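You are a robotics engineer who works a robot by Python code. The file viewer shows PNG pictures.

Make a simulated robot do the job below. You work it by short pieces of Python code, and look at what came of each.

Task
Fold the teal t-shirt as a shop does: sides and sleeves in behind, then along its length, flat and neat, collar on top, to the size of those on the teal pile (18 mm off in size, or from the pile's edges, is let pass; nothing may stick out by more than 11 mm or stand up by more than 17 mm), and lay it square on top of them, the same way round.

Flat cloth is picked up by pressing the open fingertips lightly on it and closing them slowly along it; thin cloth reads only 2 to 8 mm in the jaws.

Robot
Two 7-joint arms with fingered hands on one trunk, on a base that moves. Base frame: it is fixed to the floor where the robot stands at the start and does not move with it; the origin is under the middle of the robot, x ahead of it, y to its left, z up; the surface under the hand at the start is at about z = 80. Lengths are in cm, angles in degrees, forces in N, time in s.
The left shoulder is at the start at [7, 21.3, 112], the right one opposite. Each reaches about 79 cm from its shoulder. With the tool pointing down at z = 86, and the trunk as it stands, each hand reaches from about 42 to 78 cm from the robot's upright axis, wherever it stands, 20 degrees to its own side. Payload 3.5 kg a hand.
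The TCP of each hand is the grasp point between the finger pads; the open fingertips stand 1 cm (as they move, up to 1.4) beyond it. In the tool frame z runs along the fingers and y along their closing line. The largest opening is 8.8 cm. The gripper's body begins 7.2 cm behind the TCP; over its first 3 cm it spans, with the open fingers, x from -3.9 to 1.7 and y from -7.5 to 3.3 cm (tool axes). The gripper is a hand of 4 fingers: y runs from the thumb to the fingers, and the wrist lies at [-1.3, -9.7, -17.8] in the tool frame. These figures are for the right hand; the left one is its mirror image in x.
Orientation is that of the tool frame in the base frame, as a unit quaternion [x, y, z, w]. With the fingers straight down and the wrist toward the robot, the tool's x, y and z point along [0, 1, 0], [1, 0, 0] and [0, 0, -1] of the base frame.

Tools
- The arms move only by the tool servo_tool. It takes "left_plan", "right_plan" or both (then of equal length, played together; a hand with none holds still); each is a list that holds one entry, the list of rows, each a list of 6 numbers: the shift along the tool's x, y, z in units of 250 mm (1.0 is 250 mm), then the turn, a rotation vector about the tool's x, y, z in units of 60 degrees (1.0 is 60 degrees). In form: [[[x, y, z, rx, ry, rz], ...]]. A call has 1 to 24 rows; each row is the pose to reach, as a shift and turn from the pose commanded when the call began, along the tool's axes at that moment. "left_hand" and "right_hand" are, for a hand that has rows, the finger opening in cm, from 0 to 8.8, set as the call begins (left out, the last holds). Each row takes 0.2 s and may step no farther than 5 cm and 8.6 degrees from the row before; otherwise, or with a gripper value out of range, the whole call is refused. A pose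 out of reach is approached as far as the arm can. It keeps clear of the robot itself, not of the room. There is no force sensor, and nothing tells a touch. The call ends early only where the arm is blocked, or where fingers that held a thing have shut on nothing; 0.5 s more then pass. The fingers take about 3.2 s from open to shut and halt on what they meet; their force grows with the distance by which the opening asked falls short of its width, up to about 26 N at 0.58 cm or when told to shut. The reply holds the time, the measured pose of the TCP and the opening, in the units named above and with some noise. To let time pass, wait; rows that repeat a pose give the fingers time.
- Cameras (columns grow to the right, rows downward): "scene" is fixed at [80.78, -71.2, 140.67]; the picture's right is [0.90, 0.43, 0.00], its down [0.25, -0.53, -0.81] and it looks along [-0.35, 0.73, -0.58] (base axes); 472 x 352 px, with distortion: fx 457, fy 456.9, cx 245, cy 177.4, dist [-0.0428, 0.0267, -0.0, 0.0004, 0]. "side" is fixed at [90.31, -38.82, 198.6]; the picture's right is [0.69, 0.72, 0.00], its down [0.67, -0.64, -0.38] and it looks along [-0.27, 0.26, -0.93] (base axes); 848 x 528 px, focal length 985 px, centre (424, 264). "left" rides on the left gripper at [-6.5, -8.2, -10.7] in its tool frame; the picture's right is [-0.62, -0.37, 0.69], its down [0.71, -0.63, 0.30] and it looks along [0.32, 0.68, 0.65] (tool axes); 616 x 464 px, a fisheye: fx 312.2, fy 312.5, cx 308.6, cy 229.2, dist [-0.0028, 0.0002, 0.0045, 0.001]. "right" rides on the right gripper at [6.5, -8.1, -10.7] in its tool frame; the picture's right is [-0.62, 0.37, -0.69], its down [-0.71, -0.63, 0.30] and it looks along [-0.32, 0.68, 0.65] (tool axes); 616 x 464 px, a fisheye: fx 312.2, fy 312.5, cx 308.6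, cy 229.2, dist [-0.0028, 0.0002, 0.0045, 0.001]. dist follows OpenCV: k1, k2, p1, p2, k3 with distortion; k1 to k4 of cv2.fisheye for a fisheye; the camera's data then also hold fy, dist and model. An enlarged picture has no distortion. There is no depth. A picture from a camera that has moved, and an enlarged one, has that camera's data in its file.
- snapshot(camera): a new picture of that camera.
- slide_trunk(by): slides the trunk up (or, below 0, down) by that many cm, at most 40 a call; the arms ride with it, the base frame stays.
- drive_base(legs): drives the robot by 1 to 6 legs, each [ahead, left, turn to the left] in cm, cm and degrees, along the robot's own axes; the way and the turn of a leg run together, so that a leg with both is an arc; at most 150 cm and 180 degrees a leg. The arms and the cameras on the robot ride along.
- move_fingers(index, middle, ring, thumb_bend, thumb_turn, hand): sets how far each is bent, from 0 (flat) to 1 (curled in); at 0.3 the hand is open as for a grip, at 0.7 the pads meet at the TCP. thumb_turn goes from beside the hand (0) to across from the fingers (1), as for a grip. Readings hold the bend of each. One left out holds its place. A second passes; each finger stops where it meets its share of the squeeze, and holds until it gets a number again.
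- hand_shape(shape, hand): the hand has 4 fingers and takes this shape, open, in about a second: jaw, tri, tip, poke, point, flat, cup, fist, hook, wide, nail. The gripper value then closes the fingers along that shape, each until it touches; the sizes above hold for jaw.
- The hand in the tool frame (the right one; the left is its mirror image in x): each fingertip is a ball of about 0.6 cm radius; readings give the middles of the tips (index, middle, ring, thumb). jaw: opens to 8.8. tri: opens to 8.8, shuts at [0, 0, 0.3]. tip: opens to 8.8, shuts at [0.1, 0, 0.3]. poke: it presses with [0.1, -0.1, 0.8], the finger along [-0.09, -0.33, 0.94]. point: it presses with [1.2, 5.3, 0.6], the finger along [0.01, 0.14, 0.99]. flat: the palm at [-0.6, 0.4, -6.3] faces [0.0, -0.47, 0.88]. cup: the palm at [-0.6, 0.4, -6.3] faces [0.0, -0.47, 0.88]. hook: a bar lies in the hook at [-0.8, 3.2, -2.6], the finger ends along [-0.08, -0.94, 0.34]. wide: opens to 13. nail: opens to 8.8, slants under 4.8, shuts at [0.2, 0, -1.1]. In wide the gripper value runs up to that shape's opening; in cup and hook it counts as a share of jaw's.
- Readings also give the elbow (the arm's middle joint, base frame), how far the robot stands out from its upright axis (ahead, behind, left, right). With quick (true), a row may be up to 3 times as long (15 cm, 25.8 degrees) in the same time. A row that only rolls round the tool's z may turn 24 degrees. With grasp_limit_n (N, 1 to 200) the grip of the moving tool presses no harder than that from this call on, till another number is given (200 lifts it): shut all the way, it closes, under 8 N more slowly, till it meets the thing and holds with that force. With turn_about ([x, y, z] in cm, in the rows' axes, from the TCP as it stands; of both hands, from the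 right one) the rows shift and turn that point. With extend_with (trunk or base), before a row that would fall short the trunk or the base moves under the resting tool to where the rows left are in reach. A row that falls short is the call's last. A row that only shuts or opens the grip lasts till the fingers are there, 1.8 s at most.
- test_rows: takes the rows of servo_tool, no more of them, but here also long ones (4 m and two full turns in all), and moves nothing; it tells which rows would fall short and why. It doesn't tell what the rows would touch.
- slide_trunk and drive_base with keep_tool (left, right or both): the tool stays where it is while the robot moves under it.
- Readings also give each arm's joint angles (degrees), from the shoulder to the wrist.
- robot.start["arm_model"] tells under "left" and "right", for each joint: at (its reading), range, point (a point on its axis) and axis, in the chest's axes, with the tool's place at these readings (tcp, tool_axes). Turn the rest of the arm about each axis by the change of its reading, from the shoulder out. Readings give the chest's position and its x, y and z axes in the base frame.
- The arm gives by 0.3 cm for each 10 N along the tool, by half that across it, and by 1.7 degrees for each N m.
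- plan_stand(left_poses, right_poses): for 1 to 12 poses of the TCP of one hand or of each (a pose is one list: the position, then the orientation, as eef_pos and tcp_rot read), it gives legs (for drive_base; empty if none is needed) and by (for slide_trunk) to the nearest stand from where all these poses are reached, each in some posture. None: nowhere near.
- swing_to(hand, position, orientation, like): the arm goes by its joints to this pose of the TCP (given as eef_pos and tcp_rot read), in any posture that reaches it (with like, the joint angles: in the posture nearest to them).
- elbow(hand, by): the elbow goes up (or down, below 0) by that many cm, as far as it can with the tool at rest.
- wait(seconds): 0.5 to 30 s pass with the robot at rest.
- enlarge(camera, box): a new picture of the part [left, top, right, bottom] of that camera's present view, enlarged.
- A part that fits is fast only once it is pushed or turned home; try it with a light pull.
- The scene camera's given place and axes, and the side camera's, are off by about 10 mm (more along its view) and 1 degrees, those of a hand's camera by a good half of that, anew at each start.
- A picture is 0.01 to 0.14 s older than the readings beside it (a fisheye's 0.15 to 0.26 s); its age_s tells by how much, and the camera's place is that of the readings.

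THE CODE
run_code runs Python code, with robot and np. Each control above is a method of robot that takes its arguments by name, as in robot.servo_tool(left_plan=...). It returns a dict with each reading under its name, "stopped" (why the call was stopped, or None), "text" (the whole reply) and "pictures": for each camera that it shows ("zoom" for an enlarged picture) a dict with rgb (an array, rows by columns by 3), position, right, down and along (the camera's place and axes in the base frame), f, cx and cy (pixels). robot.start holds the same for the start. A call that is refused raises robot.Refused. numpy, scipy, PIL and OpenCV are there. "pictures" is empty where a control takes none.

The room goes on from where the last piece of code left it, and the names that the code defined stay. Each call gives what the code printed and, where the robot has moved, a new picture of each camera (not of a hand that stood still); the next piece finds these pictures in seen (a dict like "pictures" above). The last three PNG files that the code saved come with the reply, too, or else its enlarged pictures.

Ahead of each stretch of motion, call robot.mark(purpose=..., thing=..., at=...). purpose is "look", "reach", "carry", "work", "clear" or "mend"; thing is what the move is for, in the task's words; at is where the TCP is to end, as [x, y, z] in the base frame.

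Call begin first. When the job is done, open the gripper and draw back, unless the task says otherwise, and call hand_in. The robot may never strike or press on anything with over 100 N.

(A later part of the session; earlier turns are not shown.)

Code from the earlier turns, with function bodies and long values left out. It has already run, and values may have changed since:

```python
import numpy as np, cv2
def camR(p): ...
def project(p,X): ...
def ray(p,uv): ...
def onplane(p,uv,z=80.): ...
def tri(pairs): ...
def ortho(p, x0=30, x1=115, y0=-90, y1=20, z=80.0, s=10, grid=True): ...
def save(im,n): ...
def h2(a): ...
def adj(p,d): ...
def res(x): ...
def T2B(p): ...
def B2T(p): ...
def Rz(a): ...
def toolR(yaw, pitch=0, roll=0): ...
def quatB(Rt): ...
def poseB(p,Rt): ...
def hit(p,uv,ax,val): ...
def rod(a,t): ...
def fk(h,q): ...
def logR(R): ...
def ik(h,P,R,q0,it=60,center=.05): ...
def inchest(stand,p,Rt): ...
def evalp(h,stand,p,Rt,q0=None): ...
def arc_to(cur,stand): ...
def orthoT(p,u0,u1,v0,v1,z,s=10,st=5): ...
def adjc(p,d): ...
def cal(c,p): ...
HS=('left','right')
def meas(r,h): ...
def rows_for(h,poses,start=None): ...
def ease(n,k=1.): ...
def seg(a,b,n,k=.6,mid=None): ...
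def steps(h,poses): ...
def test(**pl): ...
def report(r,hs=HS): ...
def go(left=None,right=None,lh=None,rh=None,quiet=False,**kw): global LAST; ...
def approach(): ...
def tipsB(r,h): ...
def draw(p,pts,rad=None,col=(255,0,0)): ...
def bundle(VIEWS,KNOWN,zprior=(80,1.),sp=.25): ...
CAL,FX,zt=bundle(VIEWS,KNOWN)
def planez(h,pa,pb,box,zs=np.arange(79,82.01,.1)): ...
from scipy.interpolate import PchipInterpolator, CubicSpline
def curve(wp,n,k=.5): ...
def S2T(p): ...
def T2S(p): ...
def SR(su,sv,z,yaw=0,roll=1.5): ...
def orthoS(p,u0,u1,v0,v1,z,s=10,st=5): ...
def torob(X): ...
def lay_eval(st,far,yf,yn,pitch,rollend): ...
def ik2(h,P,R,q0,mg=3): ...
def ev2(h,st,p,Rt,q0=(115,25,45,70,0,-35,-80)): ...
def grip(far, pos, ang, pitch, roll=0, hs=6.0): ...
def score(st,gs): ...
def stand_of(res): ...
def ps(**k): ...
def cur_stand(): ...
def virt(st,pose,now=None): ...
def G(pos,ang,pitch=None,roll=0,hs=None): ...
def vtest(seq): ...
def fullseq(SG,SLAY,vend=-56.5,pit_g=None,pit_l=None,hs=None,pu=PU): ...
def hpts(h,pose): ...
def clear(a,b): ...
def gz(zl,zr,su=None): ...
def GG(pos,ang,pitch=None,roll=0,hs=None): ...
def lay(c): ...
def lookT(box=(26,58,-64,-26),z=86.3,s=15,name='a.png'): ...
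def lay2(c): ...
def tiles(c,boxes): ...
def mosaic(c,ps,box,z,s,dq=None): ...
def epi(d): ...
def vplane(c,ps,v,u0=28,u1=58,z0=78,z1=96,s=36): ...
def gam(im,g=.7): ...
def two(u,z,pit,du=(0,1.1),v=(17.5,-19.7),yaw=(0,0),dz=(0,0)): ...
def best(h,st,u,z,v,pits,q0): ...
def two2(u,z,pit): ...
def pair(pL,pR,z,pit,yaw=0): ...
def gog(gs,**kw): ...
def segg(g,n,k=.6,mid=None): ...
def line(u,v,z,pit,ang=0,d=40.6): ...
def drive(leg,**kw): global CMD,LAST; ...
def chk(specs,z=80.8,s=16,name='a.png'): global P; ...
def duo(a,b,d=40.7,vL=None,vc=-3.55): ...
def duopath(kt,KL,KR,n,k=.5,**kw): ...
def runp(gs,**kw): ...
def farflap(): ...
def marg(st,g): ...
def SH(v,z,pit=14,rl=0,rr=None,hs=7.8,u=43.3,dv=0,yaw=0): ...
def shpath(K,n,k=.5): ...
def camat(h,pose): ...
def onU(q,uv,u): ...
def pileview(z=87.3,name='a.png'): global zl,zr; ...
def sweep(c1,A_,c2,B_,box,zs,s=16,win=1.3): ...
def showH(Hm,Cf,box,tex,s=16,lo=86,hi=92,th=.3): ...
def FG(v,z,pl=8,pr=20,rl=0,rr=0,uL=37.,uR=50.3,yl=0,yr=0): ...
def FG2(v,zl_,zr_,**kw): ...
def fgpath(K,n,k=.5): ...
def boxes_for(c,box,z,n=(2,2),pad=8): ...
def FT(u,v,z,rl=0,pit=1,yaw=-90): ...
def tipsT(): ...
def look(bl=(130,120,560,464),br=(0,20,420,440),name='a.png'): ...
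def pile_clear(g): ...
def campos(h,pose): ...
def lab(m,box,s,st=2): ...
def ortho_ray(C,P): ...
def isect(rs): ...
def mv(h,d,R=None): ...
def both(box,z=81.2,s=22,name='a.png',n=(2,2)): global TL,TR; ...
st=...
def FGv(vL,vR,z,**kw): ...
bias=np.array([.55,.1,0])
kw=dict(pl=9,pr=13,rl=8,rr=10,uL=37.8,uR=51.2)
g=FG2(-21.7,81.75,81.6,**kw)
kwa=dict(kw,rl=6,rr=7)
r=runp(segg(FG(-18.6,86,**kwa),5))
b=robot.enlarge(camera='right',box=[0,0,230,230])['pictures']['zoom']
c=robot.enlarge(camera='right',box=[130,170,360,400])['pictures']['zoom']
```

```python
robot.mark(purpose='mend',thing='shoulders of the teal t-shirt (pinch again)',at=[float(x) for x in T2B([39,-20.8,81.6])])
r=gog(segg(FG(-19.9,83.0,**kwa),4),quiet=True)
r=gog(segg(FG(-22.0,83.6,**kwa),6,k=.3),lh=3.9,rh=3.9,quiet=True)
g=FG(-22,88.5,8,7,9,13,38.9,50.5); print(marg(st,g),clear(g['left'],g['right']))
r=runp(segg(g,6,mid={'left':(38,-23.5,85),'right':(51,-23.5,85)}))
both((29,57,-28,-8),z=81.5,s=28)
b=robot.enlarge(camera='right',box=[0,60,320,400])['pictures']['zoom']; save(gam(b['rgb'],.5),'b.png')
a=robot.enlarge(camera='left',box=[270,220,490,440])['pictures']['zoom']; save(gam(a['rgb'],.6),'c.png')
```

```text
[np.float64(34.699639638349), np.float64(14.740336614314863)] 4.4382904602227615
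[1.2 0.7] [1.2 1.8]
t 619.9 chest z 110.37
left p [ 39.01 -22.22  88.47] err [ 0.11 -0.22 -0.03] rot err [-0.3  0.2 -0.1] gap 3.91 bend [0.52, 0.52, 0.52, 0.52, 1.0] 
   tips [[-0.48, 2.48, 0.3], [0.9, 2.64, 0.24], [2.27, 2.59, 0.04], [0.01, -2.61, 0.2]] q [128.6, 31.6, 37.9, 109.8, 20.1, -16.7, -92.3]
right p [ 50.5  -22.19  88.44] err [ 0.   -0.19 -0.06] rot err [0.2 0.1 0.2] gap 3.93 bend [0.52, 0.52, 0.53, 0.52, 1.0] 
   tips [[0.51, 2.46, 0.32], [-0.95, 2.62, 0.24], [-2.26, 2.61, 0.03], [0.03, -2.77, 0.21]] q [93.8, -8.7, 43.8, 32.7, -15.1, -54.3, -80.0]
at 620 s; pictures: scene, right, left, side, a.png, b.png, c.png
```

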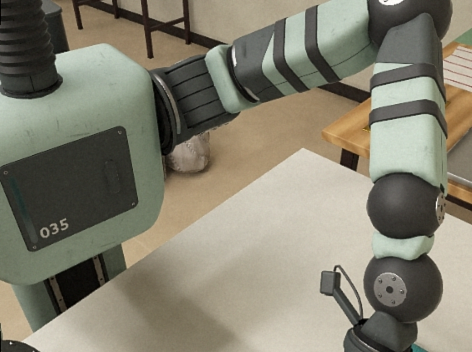

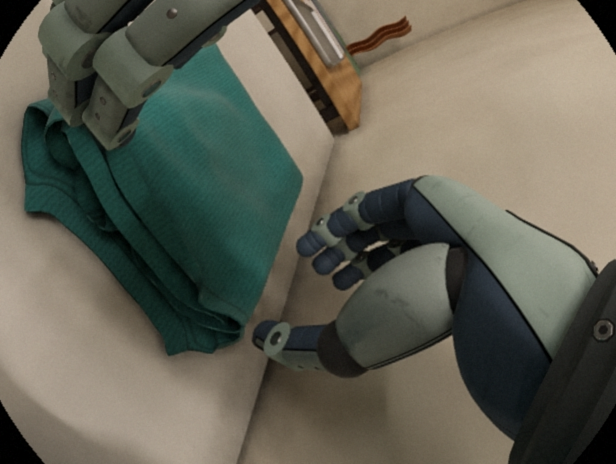

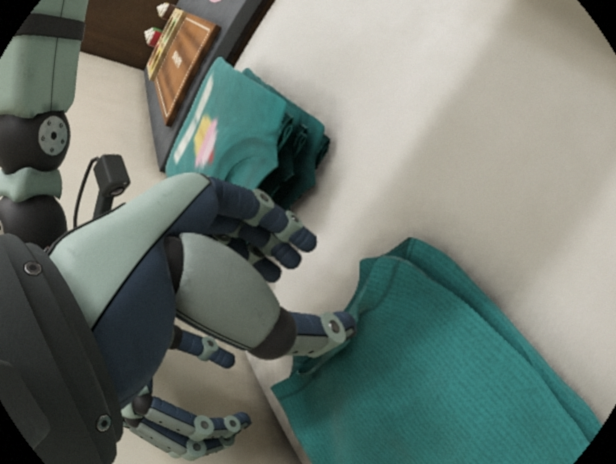

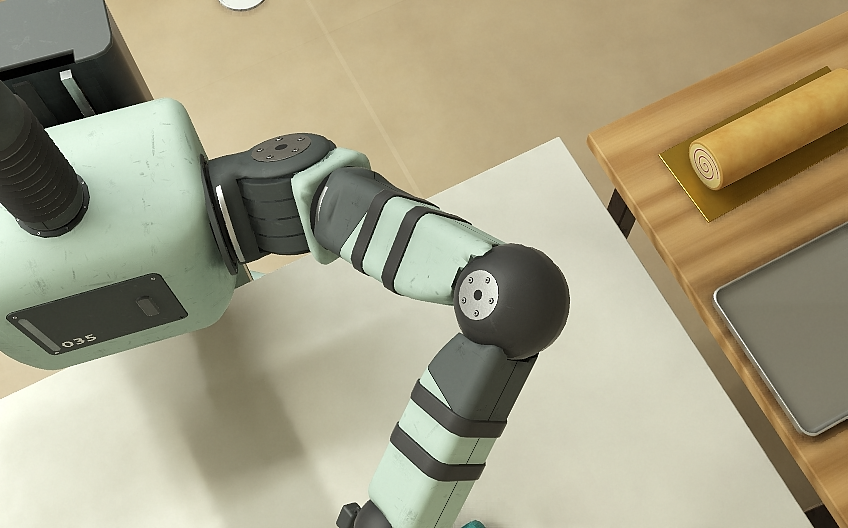

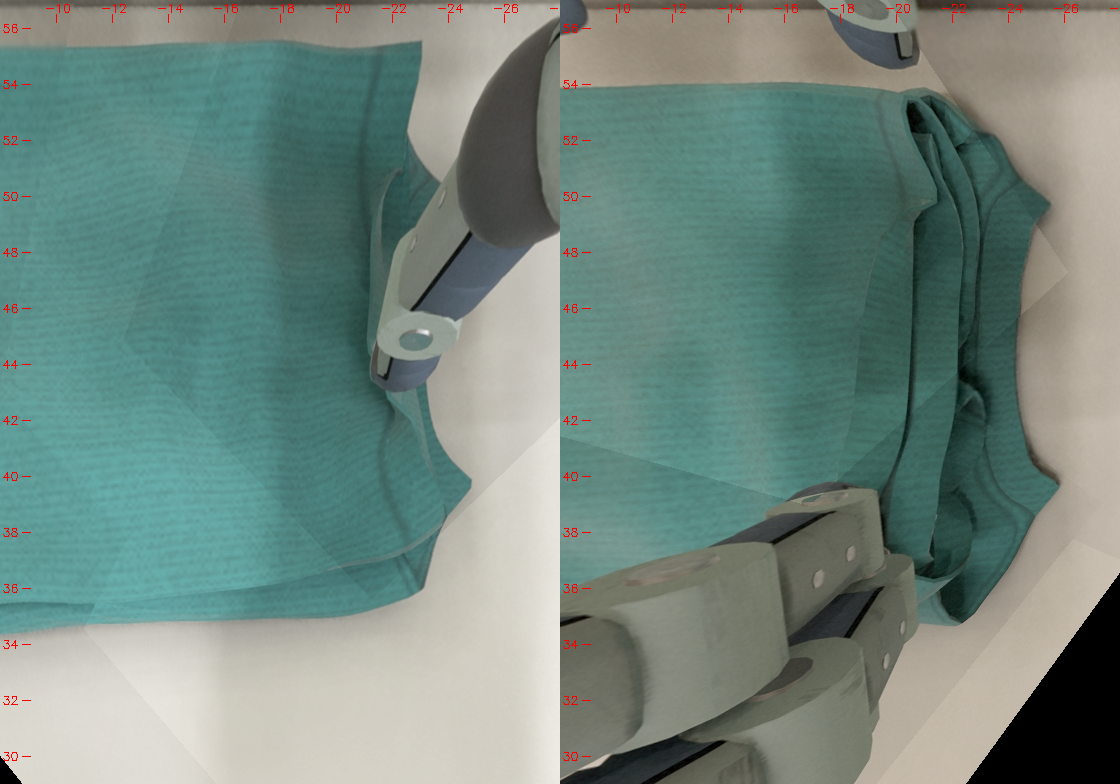

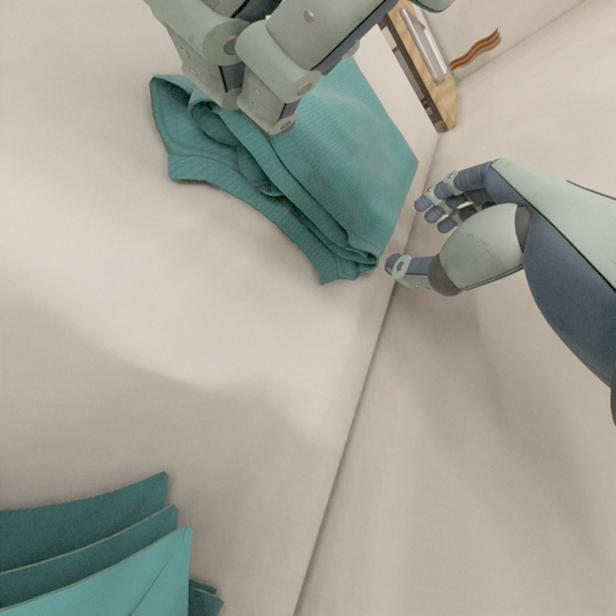

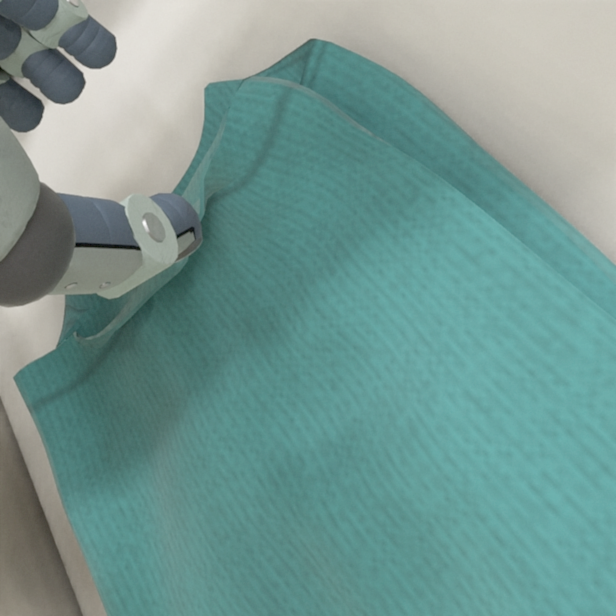

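```python
b=robot.enlarge(camera='right',box=[10,80,160,250])['pictures']['zoom']; save(gam(b['rgb'],.45),'b.png')
c=robot.enlarge(camera='right',box=[110,220,270,370])['pictures']['zoom']; save(gam(c['rgb'],.45),'c.png')
CLc=B2T(cal('left',a)['position']); CRc=B2T(cal('right',b)['position']); print(CLc.round(1),CRc.round(1))
for nm,l,r_ in [('neck near',(39.8,-24.8),(39.6,-25.85)),('hem near corner',(38.2,-23.8),(36.7,-22.3)),('sh near',(35.9,-23.1),(34.75,-22.2)),('hem far corner',(55.5,-23.05),(53.5,-20.45)),('far lip',(50.9,-22.3),(49.7,-21.4))]:
    print(nm,isect([(CLc-bias,np.array([*l,81.5])-bias),(CRc,(*r_,81.5))]))
for p in [(39.6,-25.85),(37,-24.1),(38.7,-24.9),(42,-24.4),(48,-24.7),(49.75,-25.5),(51,-24.1),(52.2,-23.2)]:
    P_=np.array([*p,81.5]); t=(80.7-CRc[2])/(81.5-CRc[2]); print((CRc+(P_-CRc)*t).round(1),end=' ')
```

```text
[ 31.1 -14.9  99.4] [ 43.  -32.2  95.9]
neck near (array([ 39.52, -25.41,  80.7 ]), [0.14, 0.14])
hem near corner (array([ 37.2 , -23.22,  82.78]), [0.07, 0.07])
sh near (array([ 35.17, -22.8 ,  82.31]), [0.05, 0.05])
hem far corner (array([ 51.97, -22.17,  83.64]), [0.04, 0.04])
far lip (array([ 49.32, -22.04,  82.39]), [0.04, 0.04])
[ 39.4 -25.5  80.7] [ 36.7 -23.6  80.7] [ 38.5 -24.5  80.7] [ 41.9 -24.   80.7] [ 48.3 -24.3  80.7] [ 50.1 -25.1  80.7] [ 51.4 -23.6  80.7] [ 52.7 -22.7  80.7]
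at 620 s; pictures: b.png, c.png
```

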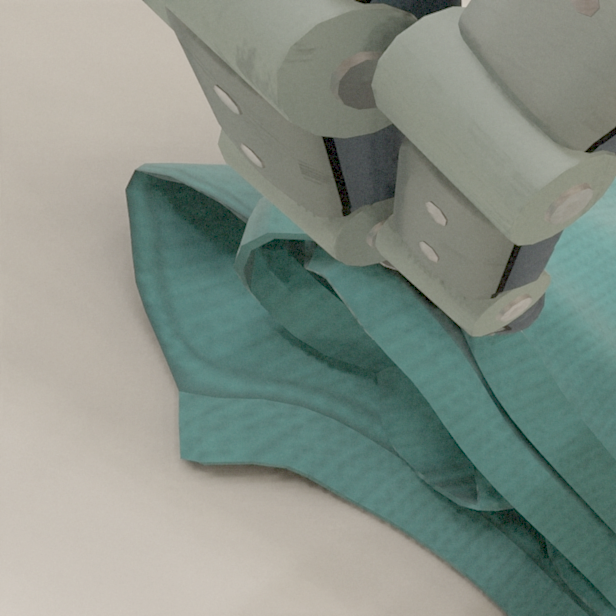

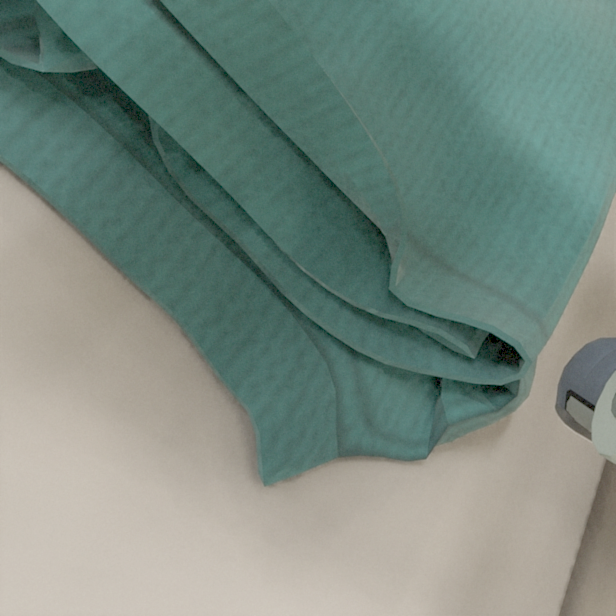

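```python
kw=dict(pl=4,pr=5,rl=10,rr=14,uL=38.9,uR=50.4)
g=FG2(-21.3,81.68,81.8,**kw); kwe=dict(kw,rl=15,rr=20); ge=FG2(-19.6,81.35,81.35,**kwe)
print(marg(st,g),marg(st,ge),pile_clear(g),pile_clear(ge),clear(g['left'],g['right']),clear(ge['left'],ge['right']))
r=runp(segg(g,7,mid={'left':(38.9,-21.5,84.5),'right':(50.4,-21.5,84.5)})); print(B2T(tipsB(r,'left')).round(2),B2T(tipsB(r,'right')).round(2))
_=look(bl=(240,170,460,390),br=(160,180,380,400))
```

```text
[np.float64(40.0463280473427), np.float64(-0.5916799003954799)] [np.float64(40.16567097271357), np.float64(-0.9883255975983586)] [(6.5, 7, 'wall', 13.4), (0.8, 0, 'wall', 2.2)] [(8.0, 7, 'wall', 13.4), (-0.5, 0, 'wall', 2.2)] 4.820088810481376 4.749781509394282
[1.3 0.8] [1.3 0.4]
right hand would fall short: row 6, 7 (row 6: the arm is stretched; short by 0.9 cm and 0.0 degrees; the last pose is in reach with the trunk moved by -5.0 cm; with extend_with the robot looks for a place from which the rows are in reach)
left fingertips at the last pose, as now bent (base frame): [[80.7, -47.9, 81.0], [82.0, -48.4, 81.1], [83.3, -48.9, 81.4], [82.6, -43.2, 81.8]]
right fingertips at the last pose, as now bent (base frame): [[93.0, -46.4, 82.1], [94.4, -46.7, 82.3], [95.6, -47.2, 82.7], [92.0, -51.4, 80.9]]
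Traceback (most recent call last):
  File "code249", line 4, in <module>
    r=runp(segg(g,7,mid={'left':(38.9,-21.5,84.5),'right':(50.4,-21.5,84.5)})); print(B2T(tipsB(r,'left')).round(2),B2T(tipsB(r,'right')).round(2))
                                                                                          ~~~~~^^^^^^^^^^
  File "code15", line 4, in tipsB
    R=Rot.from_quat(r[h+'_tcp_rot']).as_matrix(); return np.array(r[h+'_eef_pos'])+np.array(r[h+'_fingertips'])@R.T
                    ~^^^^^^^^^^^^^^
TypeError: 'NoneType' object is not subscriptable
at 620 s; pictures: scene, side
```

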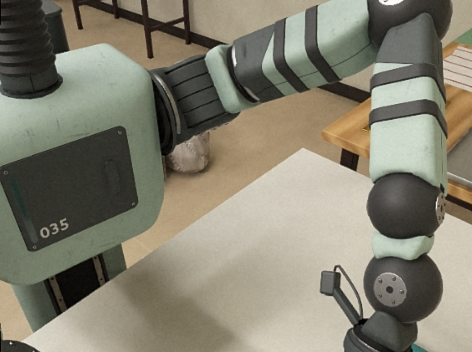

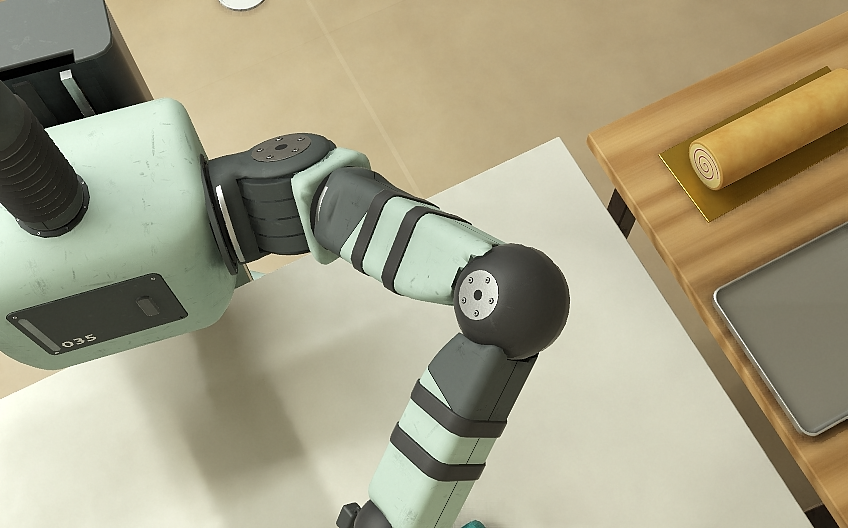

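```python
st=cur_stand(); print(st)
for dz in (0,-3.5):
    for pr,yr in ((5,0),(8,-8),(9,-10),(11,-10)):
        kw=dict(pl=4,pr=pr,rl=10,rr=14,uL=38.9,uR=50.7,yr=yr); g=FG2(-21.3,81.68,81.8,**kw); ge=FG2(-19.6,81.35,81.35,**dict(kw,rl=15,rr=20)); s_=(st[0],st[1],st[2],st[3]+dz)
        print(dz,pr,yr,np.round(marg(s_,g),1),np.round(marg(s_,ge),1),pile_clear(g)[1],pile_clear(ge)[1],round(clear(ge['left'],ge['right']),1))
qs=cal('scene',robot.snapshot(camera='scene')['pictures']['scene']) if 'scene' in CAL else None
print(list(CAL))
```

```text
(np.float64(-9.907607814376016), np.float64(-24.935230245508368), -10.149999999999999, np.float64(110.37))
0 5 0 [39.9 -0.8] [40.  -1.2] (0.8, 0, 'wall', 1.9) (-0.5, 0, 'wall', 1.9) 4.8
0 8 -8 [39.9 15. ] [40. 13.] (0.8, 0, 'wall', 3.0) (0.3, 0, 'wall', 3.0) 3.5
0 9 -10 [39.9 17.3] [40.  15.9] (0.9, 0, 'wall', 3.0) (0.5, 0, 'wall', 3.0) 3.2
0 11 -10 [39.9 19.2] [40. 18.] (0.6, 0, 'wall', 3.1) (0.5, 0, 'wall', 3.1) 2.9
-3.5 5 0 [38.3 -0.3] [38.3 -0.6] (0.8, 0, 'wall', 1.9) (-0.5, 0, 'wall', 1.9) 4.8
-3.5 8 -8 [38.3 17.6] [38.3 16.8] (0.8, 0, 'wall', 3.0) (0.3, 0, 'wall', 3.0) 3.5
-3.5 9 -10 [38.3 19.6] [38.3 19. ] (0.9, 0, 'wall', 3.0) (0.5, 0, 'wall', 3.0) 3.2
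-3.5 11 -10 [38.3 21.3] [38.3 20.7] (0.6, 0, 'wall', 3.1) (0.5, 0, 'wall', 3.1) 2.9
['right', 'left', 'side', 'scene']
at 620 s; pictures: none, as the robot has not moved
```

```python
kw=dict(pl=4,pr=8,rl=10,rr=13,uL=38.9,uR=50.7,yr=-8)
g=FG2(-21.3,81.68,81.8,**kw); kwe=dict(kw,rl=15,rr=19); ge=FG2(-19.6,81.35,81.35,**kwe); ge['right'][0][0]+=.25
r=runp(segg(g,7,mid={'left':(38.9,-21.5,84.5),'right':(50.7,-21.5,84.5)})); print(B2T(tipsB(r,'left')).round(2),B2T(tipsB(r,'right')).round(2))
_=look(bl=(240,170,460,390),br=(160,180,380,400))
```

```text
[1.3 0.8] [1.3 1.5]
t 622.3 chest z 110.35
left p [ 38.91 -21.53  81.68] err [ 0.01 -0.23  0.  ] rot err [-0.  -0.  -0.2] gap 3.91 bend [0.52, 0.52, 0.52, 0.52, 1.0] 
   tips [[-0.48, 2.48, 0.3], [0.9, 2.64, 0.24], [2.27, 2.59, 0.04], [0.01, -2.61, 0.2]] q [118.6, 29.1, 35.1, 104.3, 16.1, -15.2, -94.8]
right p [ 50.7  -21.48  82.15] err [-0.   -0.18  0.35] rot err [-0.4 -0.1 -0.1] gap 3.84 bend [0.52, 0.52, 0.53, 0.54, 1.0] 
   tips [[0.51, 2.46, 0.32], [-0.95, 2.62, 0.24], [-2.26, 2.61, 0.03], [-0.02, -2.5, 0.27]] q [87.9, -9.6, 41.3, 34.0, -14.0, -42.7, -79.1]
[[ 38.44 -23.93  80.99]
 [ 39.81 -24.12  81.12]
 [ 41.17 -24.12  81.42]
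 [ 38.95 -18.92  81.86]] [[ 50.58 -18.96  82.43]
 [ 52.02 -19.08  82.7 ]
 [ 53.27 -19.36  83.04]
 [ 50.42 -23.81  81.24]]
at 623 s; pictures: scene, right, left, side, a.png
```

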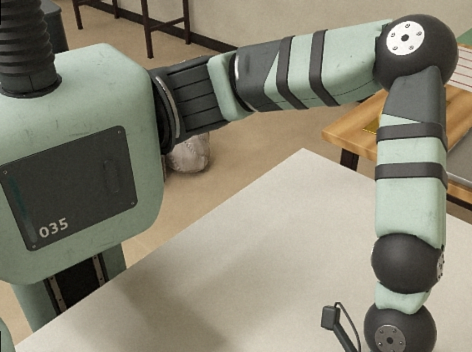

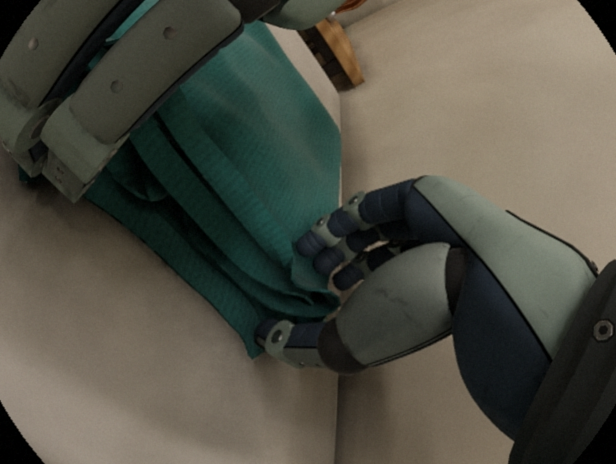

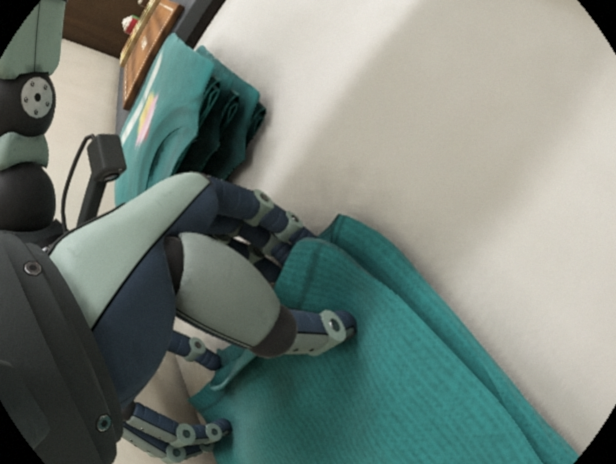

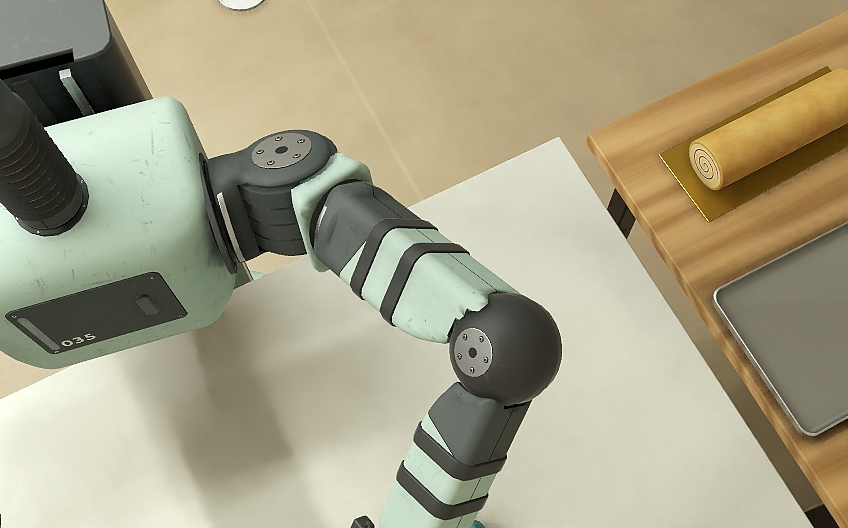

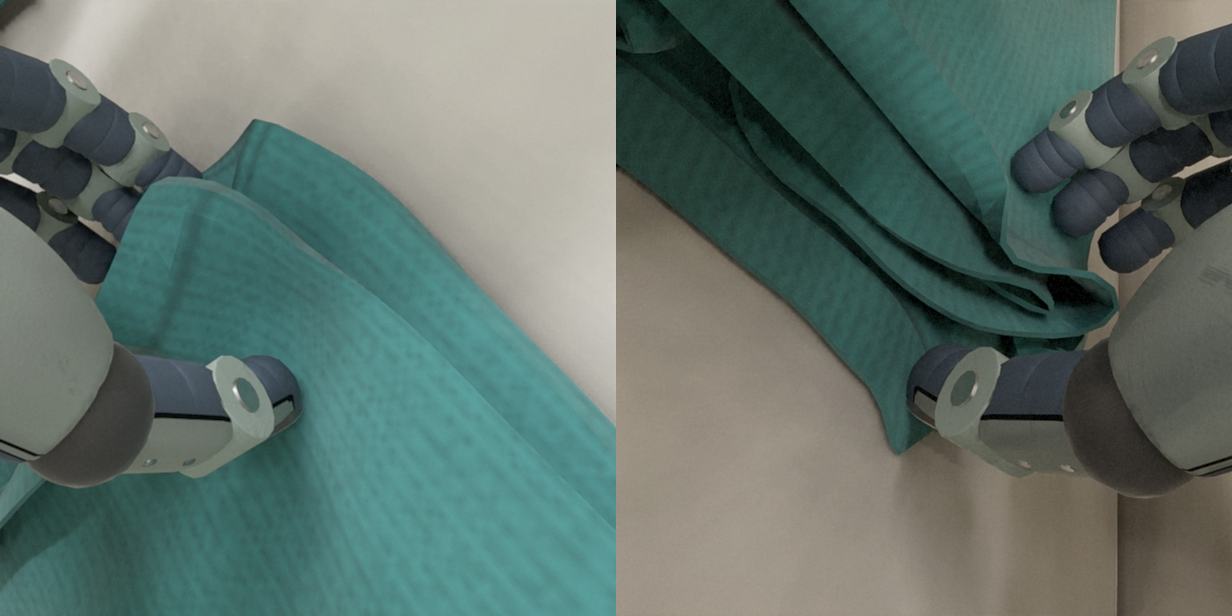

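```python
g=FG2(-21.3,81.43,81.8,**kw); r=gog(segg(g,2),quiet=True); print(B2T(tipsB(r,'left')).round(2)[[0,3]],meas(r,'left')[0].round(2))
ge=FG2(-19.7,81.15,81.35,**kwe); ge['right'][0][0]+=.25
r=gog(segg(ge,6,k=.1)+[ge],lh=0,rh=0); print(B2T(tipsB(r,'left')).round(2),B2T(tipsB(r,'right')).round(2))
robot.mark(purpose='carry',thing='folded teal t-shirt',at=[float(x) for x in T2B([37.5,-40,89])])
gu=FG(-18.8,86.5,**dict(kw,rl=10,rr=13)); gu['right'][0][0]+=.25
r=runp(segg(gu,6))
_=look(bl=(220,120,560,464),br=(0,40,380,420))
```

```text
[[ 38.49 -24.01  80.95]
 [ 39.   -18.9   81.87]] [ 38.96 -21.61  81.63]
t 625.7 chest z 110.23
left p [ 38.93 -20.26  81.51] err [ 0.03 -0.56  0.36] rot err [-0.2 -0.4 -0.1] gap 0.13 bend [0.67, 0.7, 0.71, 0.67, 1.0] 
   tips [[-0.52, 0.6, 0.37], [0.89, 0.31, 0.39], [2.33, 0.34, -0.04], [0.05, -1.62, 0.3]] q [119.6, 27.5, 35.1, 104.1, 20.6, -15.3, -94.6]
right p [ 50.98 -19.98  81.95] err [ 0.03 -0.28  0.6 ] rot err [ 0.2 -0.6  0. ] gap 0.0 bend [0.66, 0.68, 0.72, 0.69, 1.0] 
   tips [[0.43, 0.75, 0.37], [-0.89, 0.57, 0.64], [-2.31, 0.0, 0.1], [-0.15, -1.15, 0.25]] q [81.1, -11.2, 50.3, 24.9, -11.5, -47.4, -85.6]
[[ 38.44 -20.75  80.98]
 [ 39.85 -20.49  81.13]
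 [ 41.25 -20.64  81.64]
 [ 39.01 -18.61  81.59]] [[ 50.72 -19.09  81.85]
 [ 52.03 -19.39  81.65]
 [ 53.26 -20.36  82.08]
 [ 51.02 -20.98  81.31]]
[1.2 1.1] [1.1 1.3]
t 628.0 chest z 110.22
left p [ 38.95 -19.06  86.47] err [ 0.05 -0.26 -0.03] rot err [-0.1 -0.1 -0.1] gap 0.0 bend [0.7, 0.71, 0.71, 0.68, 1.0] 
   tips [[-0.5, 0.22, 0.39], [1.12, 0.07, 0.53], [2.37, -0.09, 0.17], [0.2, -1.34, 0.41]] q [127.5, 34.2, 34.6, 108.1, 20.0, -20.6, -95.2]
right p [ 50.9  -18.92  86.43] err [-0.05 -0.12 -0.07] rot err [ 0.1  0.1 -0.1] gap 0.0 bend [0.68, 0.69, 0.72, 0.69, 1.0] 
   tips [[0.6, 0.47, 0.44], [-0.94, 0.58, 0.47], [-2.32, -0.09, 0.03], [-0.03, -0.87, 0.32]] q [93.2, -10.7, 46.6, 37.1, -7.7, -42.8, -79.8]
at 628 s; pictures: scene, right, left, side, a.png
```

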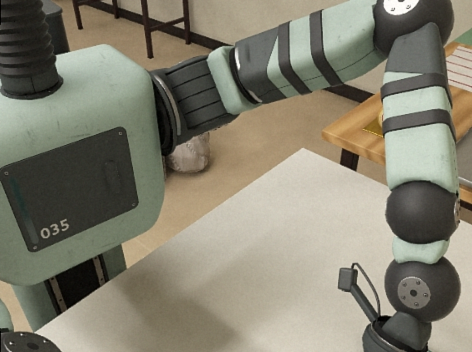

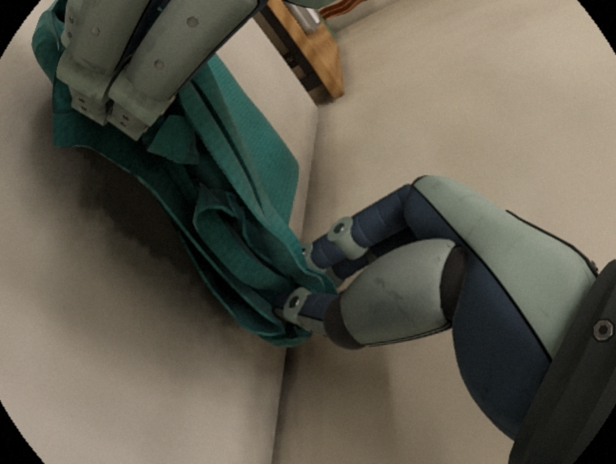

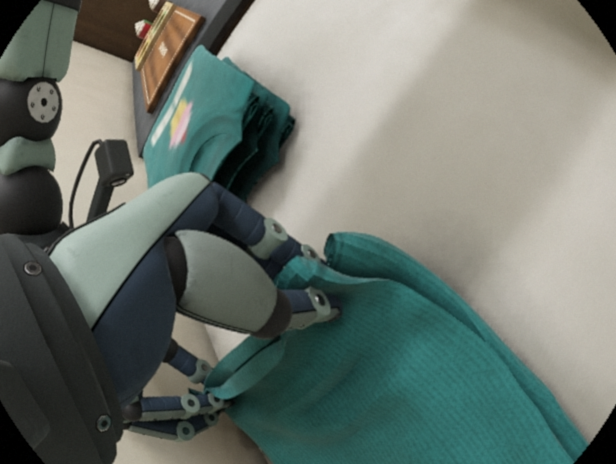

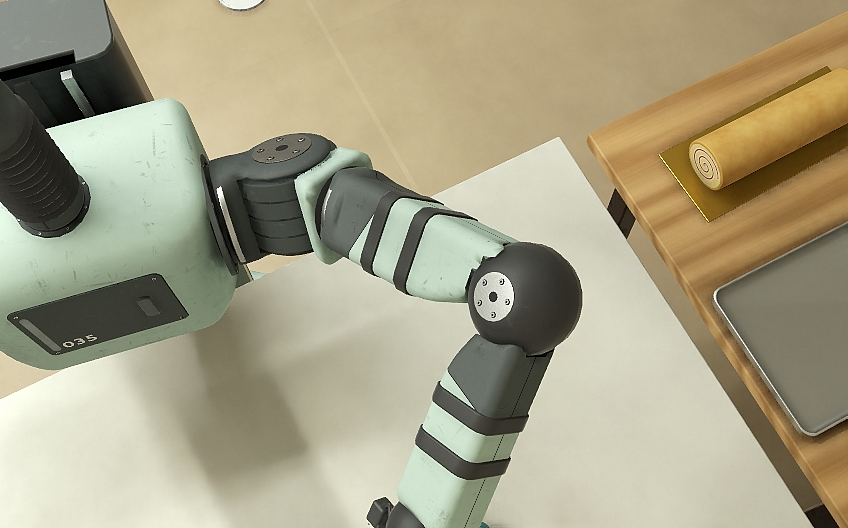

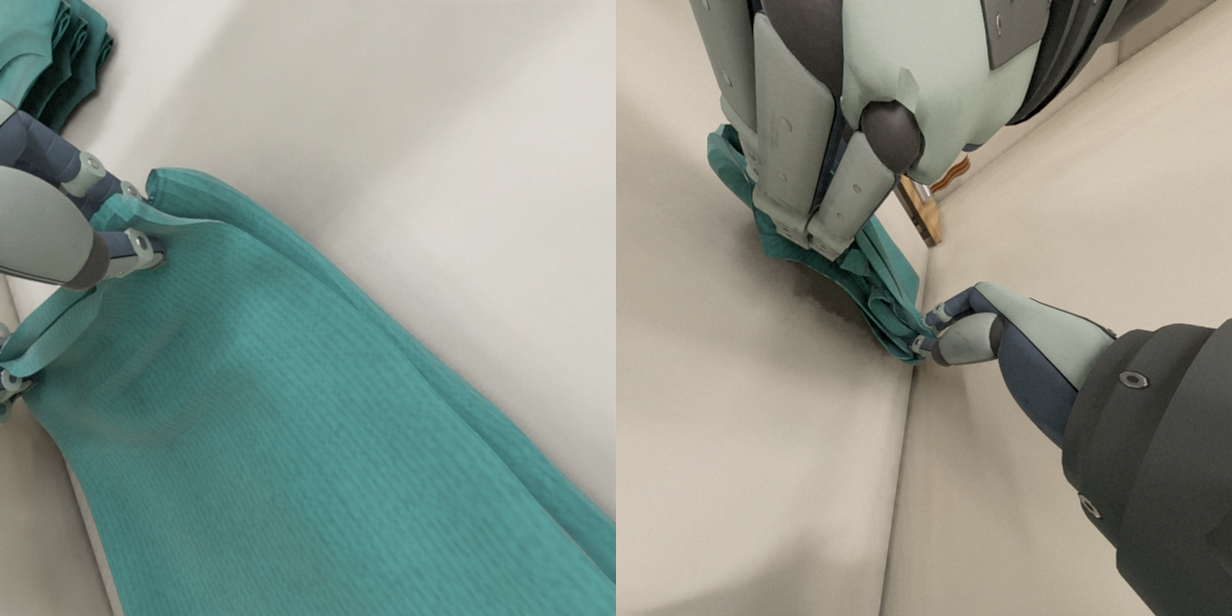

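```python
b=robot.enlarge(camera='right',box=[20,0,240,220])['pictures']['zoom']; save(gam(b['rgb'],.42),'b.png')
c=robot.enlarge(camera='right',box=[160,170,360,370])['pictures']['zoom']; save(gam(c['rgb'],.42),'c.png')
a=robot.enlarge(camera='left',box=[260,205,400,345])['pictures']['zoom']; save(gam(a['rgb'],.6),'a.png')
st=cur_stand()
def FH(v,z,rl,rr,du,pl=5,pr=9,yr=-8):
    g=FG(v,z,pl,pr,rl,rr,38.9+du,50.95+du,0,yr); return g
for cz in (110.2,116,120,124):
    print(cz,{k:np.round(marg((st[0],st[1],st[2],cz),g)).astype(int).tolist() for k,g in {'a':FH(-17,94,5,9,0),'b':FH(-18,104,0,5,0),'c':FH(-30,109,-3,-2,-1),'hang':FH(-58,109,-8,-8,-1.5),'hang2':FH(-58,109,-12,-12,-1.5),'lay':FH(-47,102,-15,-15,-1.3),'end':FH(-40,90,-20,-20,-1.3)}.items()})
print(clear(*FH(-40,90,-20,-20,-1.3).values()),clear(*FH(-58,109,-8,-8,-1.5).values()))
```

```text
110.2 {'a': [28, 10], 'b': [34, 6], 'c': [38, 20], 'hang': [4, 0], 'hang2': [8, 8], 'lay': [37, 31], 'end': [44, 25]}
116 {'a': [34, 8], 'b': [29, 8], 'c': [42, 23], 'hang': [6, 23], 'hang2': [11, 25], 'lay': [36, 32], 'end': [42, 24]}
120 {'a': [35, 6], 'b': [32, 9], 'c': [40, 24], 'hang': [7, 28], 'hang2': [11, 30], 'lay': [35, 32], 'end': [41, 24]}
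124 {'a': [38, 0], 'b': [34, 8], 'c': [38, 25], 'hang': [8, 30], 'hang2': [12, 31], 'lay': [34, 32], 'end': [40, 22]}
2.957639150785918 2.957639150785916
at 628 s; pictures: b.png, c.png, a.png
```

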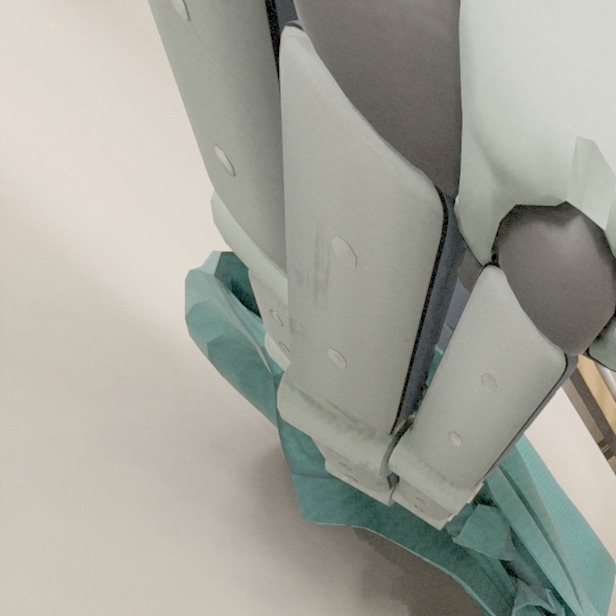

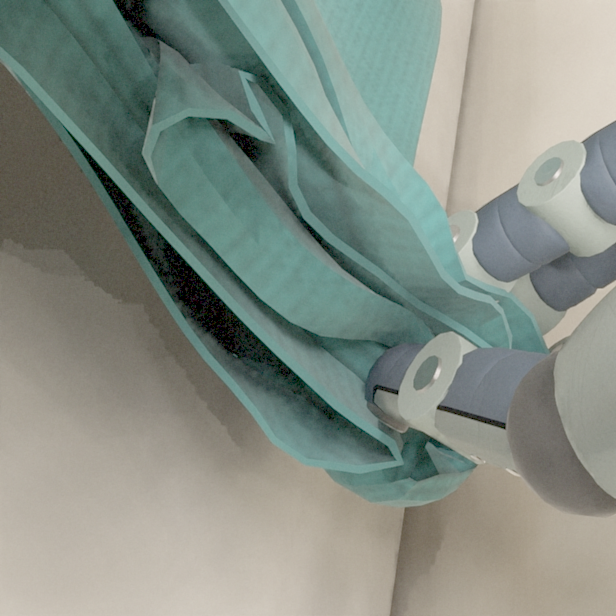

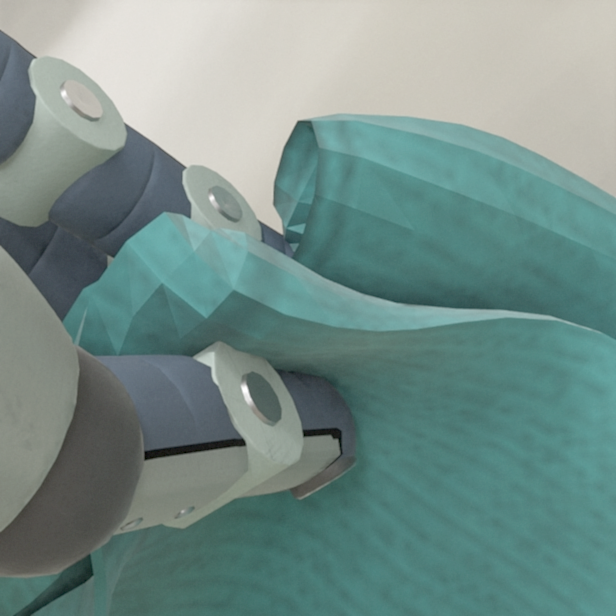

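```python
r=robot.slide_trunk(by=7); LAST=r; CMD={h:meas(r,h) for h in HS}; print(r['stopped'],r['t']); st=cur_stand(); print(st,{h:CMD[h][0].round(1) for h in HS})
r=runp(segg(FH(-18.5,101,2,6,0),8))
_=look(bl=(220,100,560,464),br=(0,40,380,420))
```

```text
None 629.5
(np.float64(-9.83946765173847), np.float64(-24.883684942757018), -10.149999999999999, np.float64(117.28)) {'left': array([ 39. , -19. ,  93.3]), 'right': array([ 50.9, -18.9,  93.4])}
[1.3 1.3] [1.3 1.2]
t 631.9 chest z 117.28
left p [ 38.98 -18.56 101.08] err [ 0.08 -0.06  0.08] rot err [0.3 0.  0.2] gap 0.0 bend [0.7, 0.71, 0.71, 0.68, 1.0] 
   tips [[-0.5, 0.22, 0.39], [1.12, 0.07, 0.53], [2.37, -0.09, 0.17], [0.23, -1.3, 0.36]] q [137.3, 42.1, 35.9, 110.4, 20.5, -28.2, -94.3]
right p [ 50.88 -18.57 101.11] err [-0.07 -0.07  0.11] rot err [ 0.1 -0.2  0.2] gap 0.0 bend [0.68, 0.69, 0.72, 0.69, 1.0] 
   tips [[0.65, 0.44, 0.45], [-0.94, 0.58, 0.47], [-2.32, -0.09, 0.03], [-0.03, -0.87, 0.32]] q [106.1, -12.6, 45.1, 41.4, -2.6, -45.6, -74.8]
at 632 s; pictures: scene, right, left, side, a.png
```

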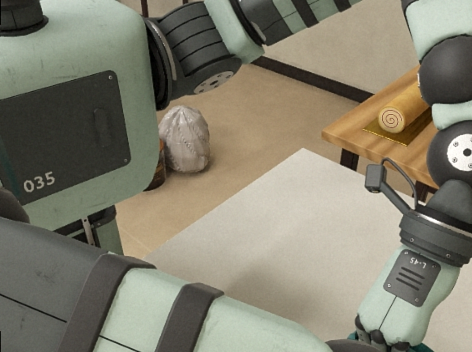

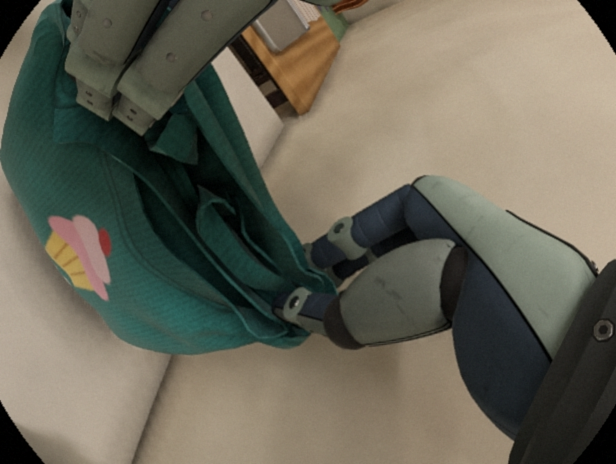

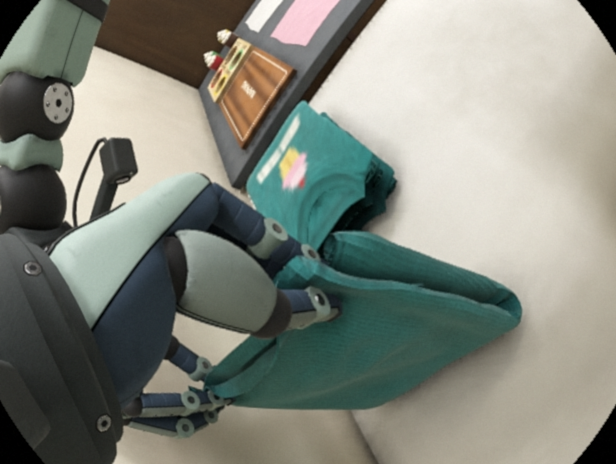

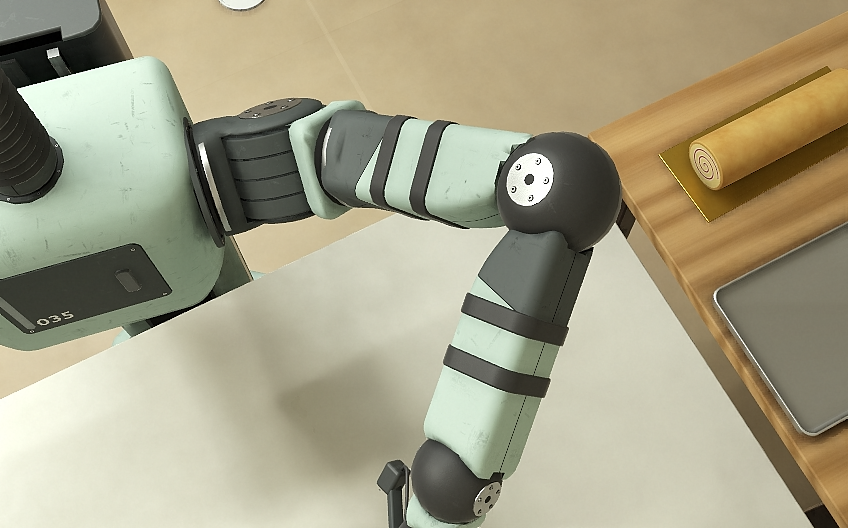

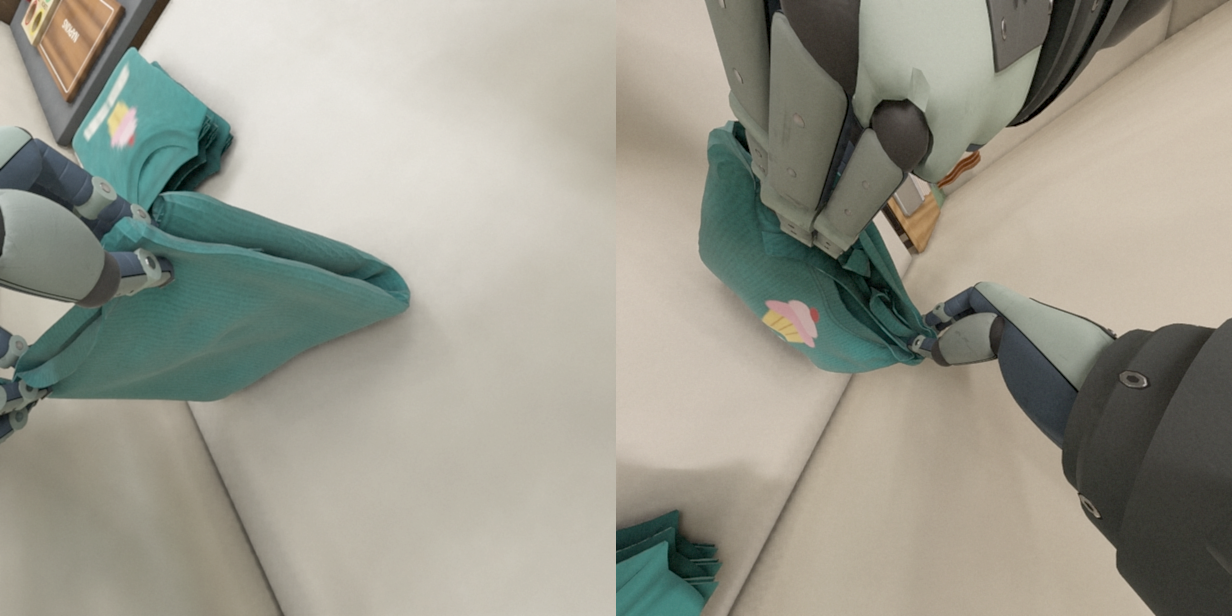

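```python
qL=cal('left',robot.snapshot(camera='left')['pictures']['left']); print(B2T(qL['position']).round(1))
for uv in [(521,318),(515,328),(375,407),(360,232),(335,234)]:
    print(uv,[B2T(onplane(qL,np.array([uv],float),z))[0].round(1).tolist() for z in ((80.6,81.5,83) if uv[1]>300 else (99,100,101))])
def FHp(K,n,k=.5):
    K=np.array(K,float); s=np.r_[0,np.cumsum(np.linalg.norm(np.diff(K[:,:2],axis=0),axis=1))]; f=PchipInterpolator(s/s[-1],K)
    return [FH(*f(t)) for t in np.minimum(ease(n,k),1)]
K=[(-18.5,101,2,6,0),(-20,107,0,3,-.2),(-28,110.3,-2,-1,-.7),(-45,110.5,-6,-6,-1.4),(-57.5,110.2,-9,-9,-1.6)]
gs=FHp(K,24,.6); print(np.round(steps('left',[g['left'] for g in gs]),1))
t=robot.test_rows(**{h+'_plan':[rows_for(h,[x[h] for x in gs])] for h in HS}); print([l for l in t['text'].split('\n') if 'fingertips' not in l])
```

```text
[ 31.5 -10.  111.5]
(521, 318) [[35.4, -13.0, 80.6], [35.3, -13.0, 81.5], [35.1, -12.8, 83.0]]
(515, 328) [[36.4, -12.7, 80.6], [36.3, -12.7, 81.5], [36.1, -12.5, 83.0]]
(375, 407) [[54.7, -15.3, 80.6], [54.0, -15.2, 81.5], [52.9, -14.9, 83.0]]
(360, 232) [[36.3, -20.0, 99.0], [36.0, -19.2, 100.0], [35.6, -18.4, 101.0]]
(335, 234) [[37.6, -21.3, 99.0], [37.2, -20.4, 100.0], [36.7, -19.5, 101.0]]
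[2.5 0.6]
['every row is in reach']
at 632 s; pictures: scene, side
```

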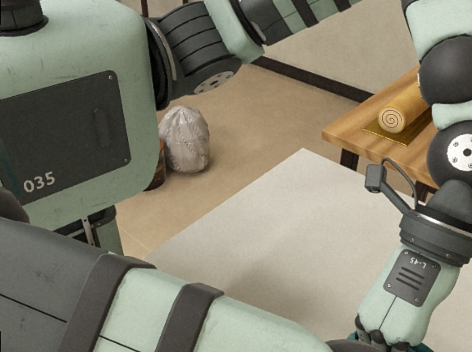

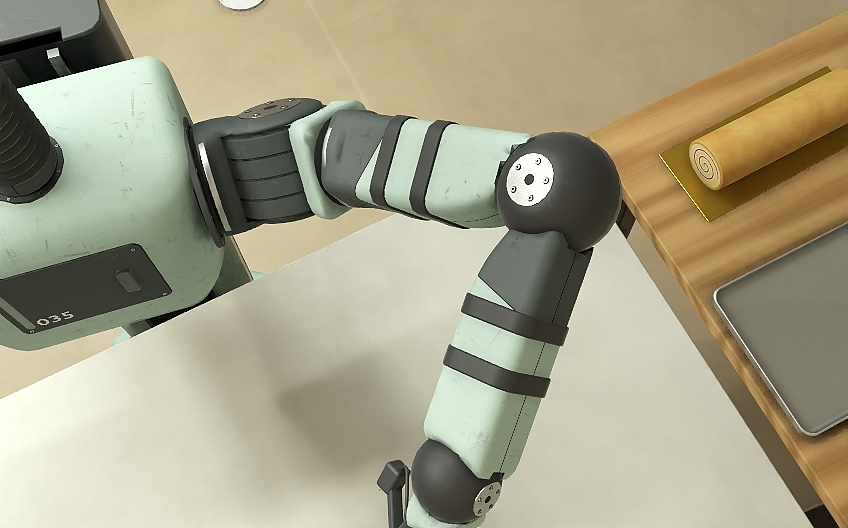

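```python
K=[(-18.5,101,2,6,0),(-20,106.5,0,3,-.1),(-28,109.6,-2,-1,-.5),(-45,109.8,-6,-6,-1.0),(-57.3,109.4,-9,-9,-1.1)]
gs=FHp(K,24,.6)
robot.mark(purpose='carry',thing='folded teal t-shirt',at=[float(x) for x in T2B(gs[-1]['left'][0])])
r=runp(gs)
a,b=look(bl=(300,180,600,464),br=(0,60,380,440))
qL=cal('left',robot.snapshot(camera='left')['pictures']['left']); print(B2T(qL['position']).round(1))
```

```text
[2.5 0.6] [2.5 1. ]
t 638.4 chest z 117.21
left p [ 37.95 -57.29 109.51] err [0.15 0.01 0.11] rot err [ 0.1 -0.1  0.3] gap 0.0 bend [0.7, 0.71, 0.71, 0.68, 1.0] 
   tips [[-0.5, 0.22, 0.39], [1.0, 0.15, 0.53], [2.37, -0.09, 0.17], [0.24, -1.33, 0.32]] q [120.3, -13.4, 59.8, 57.2, 15.1, -31.4, -63.2]
right p [ 49.8  -57.33 109.58] err [-0.05 -0.03  0.18] rot err [-0.2 -0.1  0. ] gap 0.0 bend [0.69, 0.7, 0.72, 0.69, 1.0] 
   tips [[0.65, 0.44, 0.45], [-0.94, 0.48, 0.38], [-2.32, -0.09, 0.03], [-0.03, -0.87, 0.32]] q [118.3, 17.3, 24.0, 38.1, -11.9, -77.3, -89.3]
[ 30.5 -47.  118.1]
at 640 s; pictures: scene, right, left, side, a.png
```

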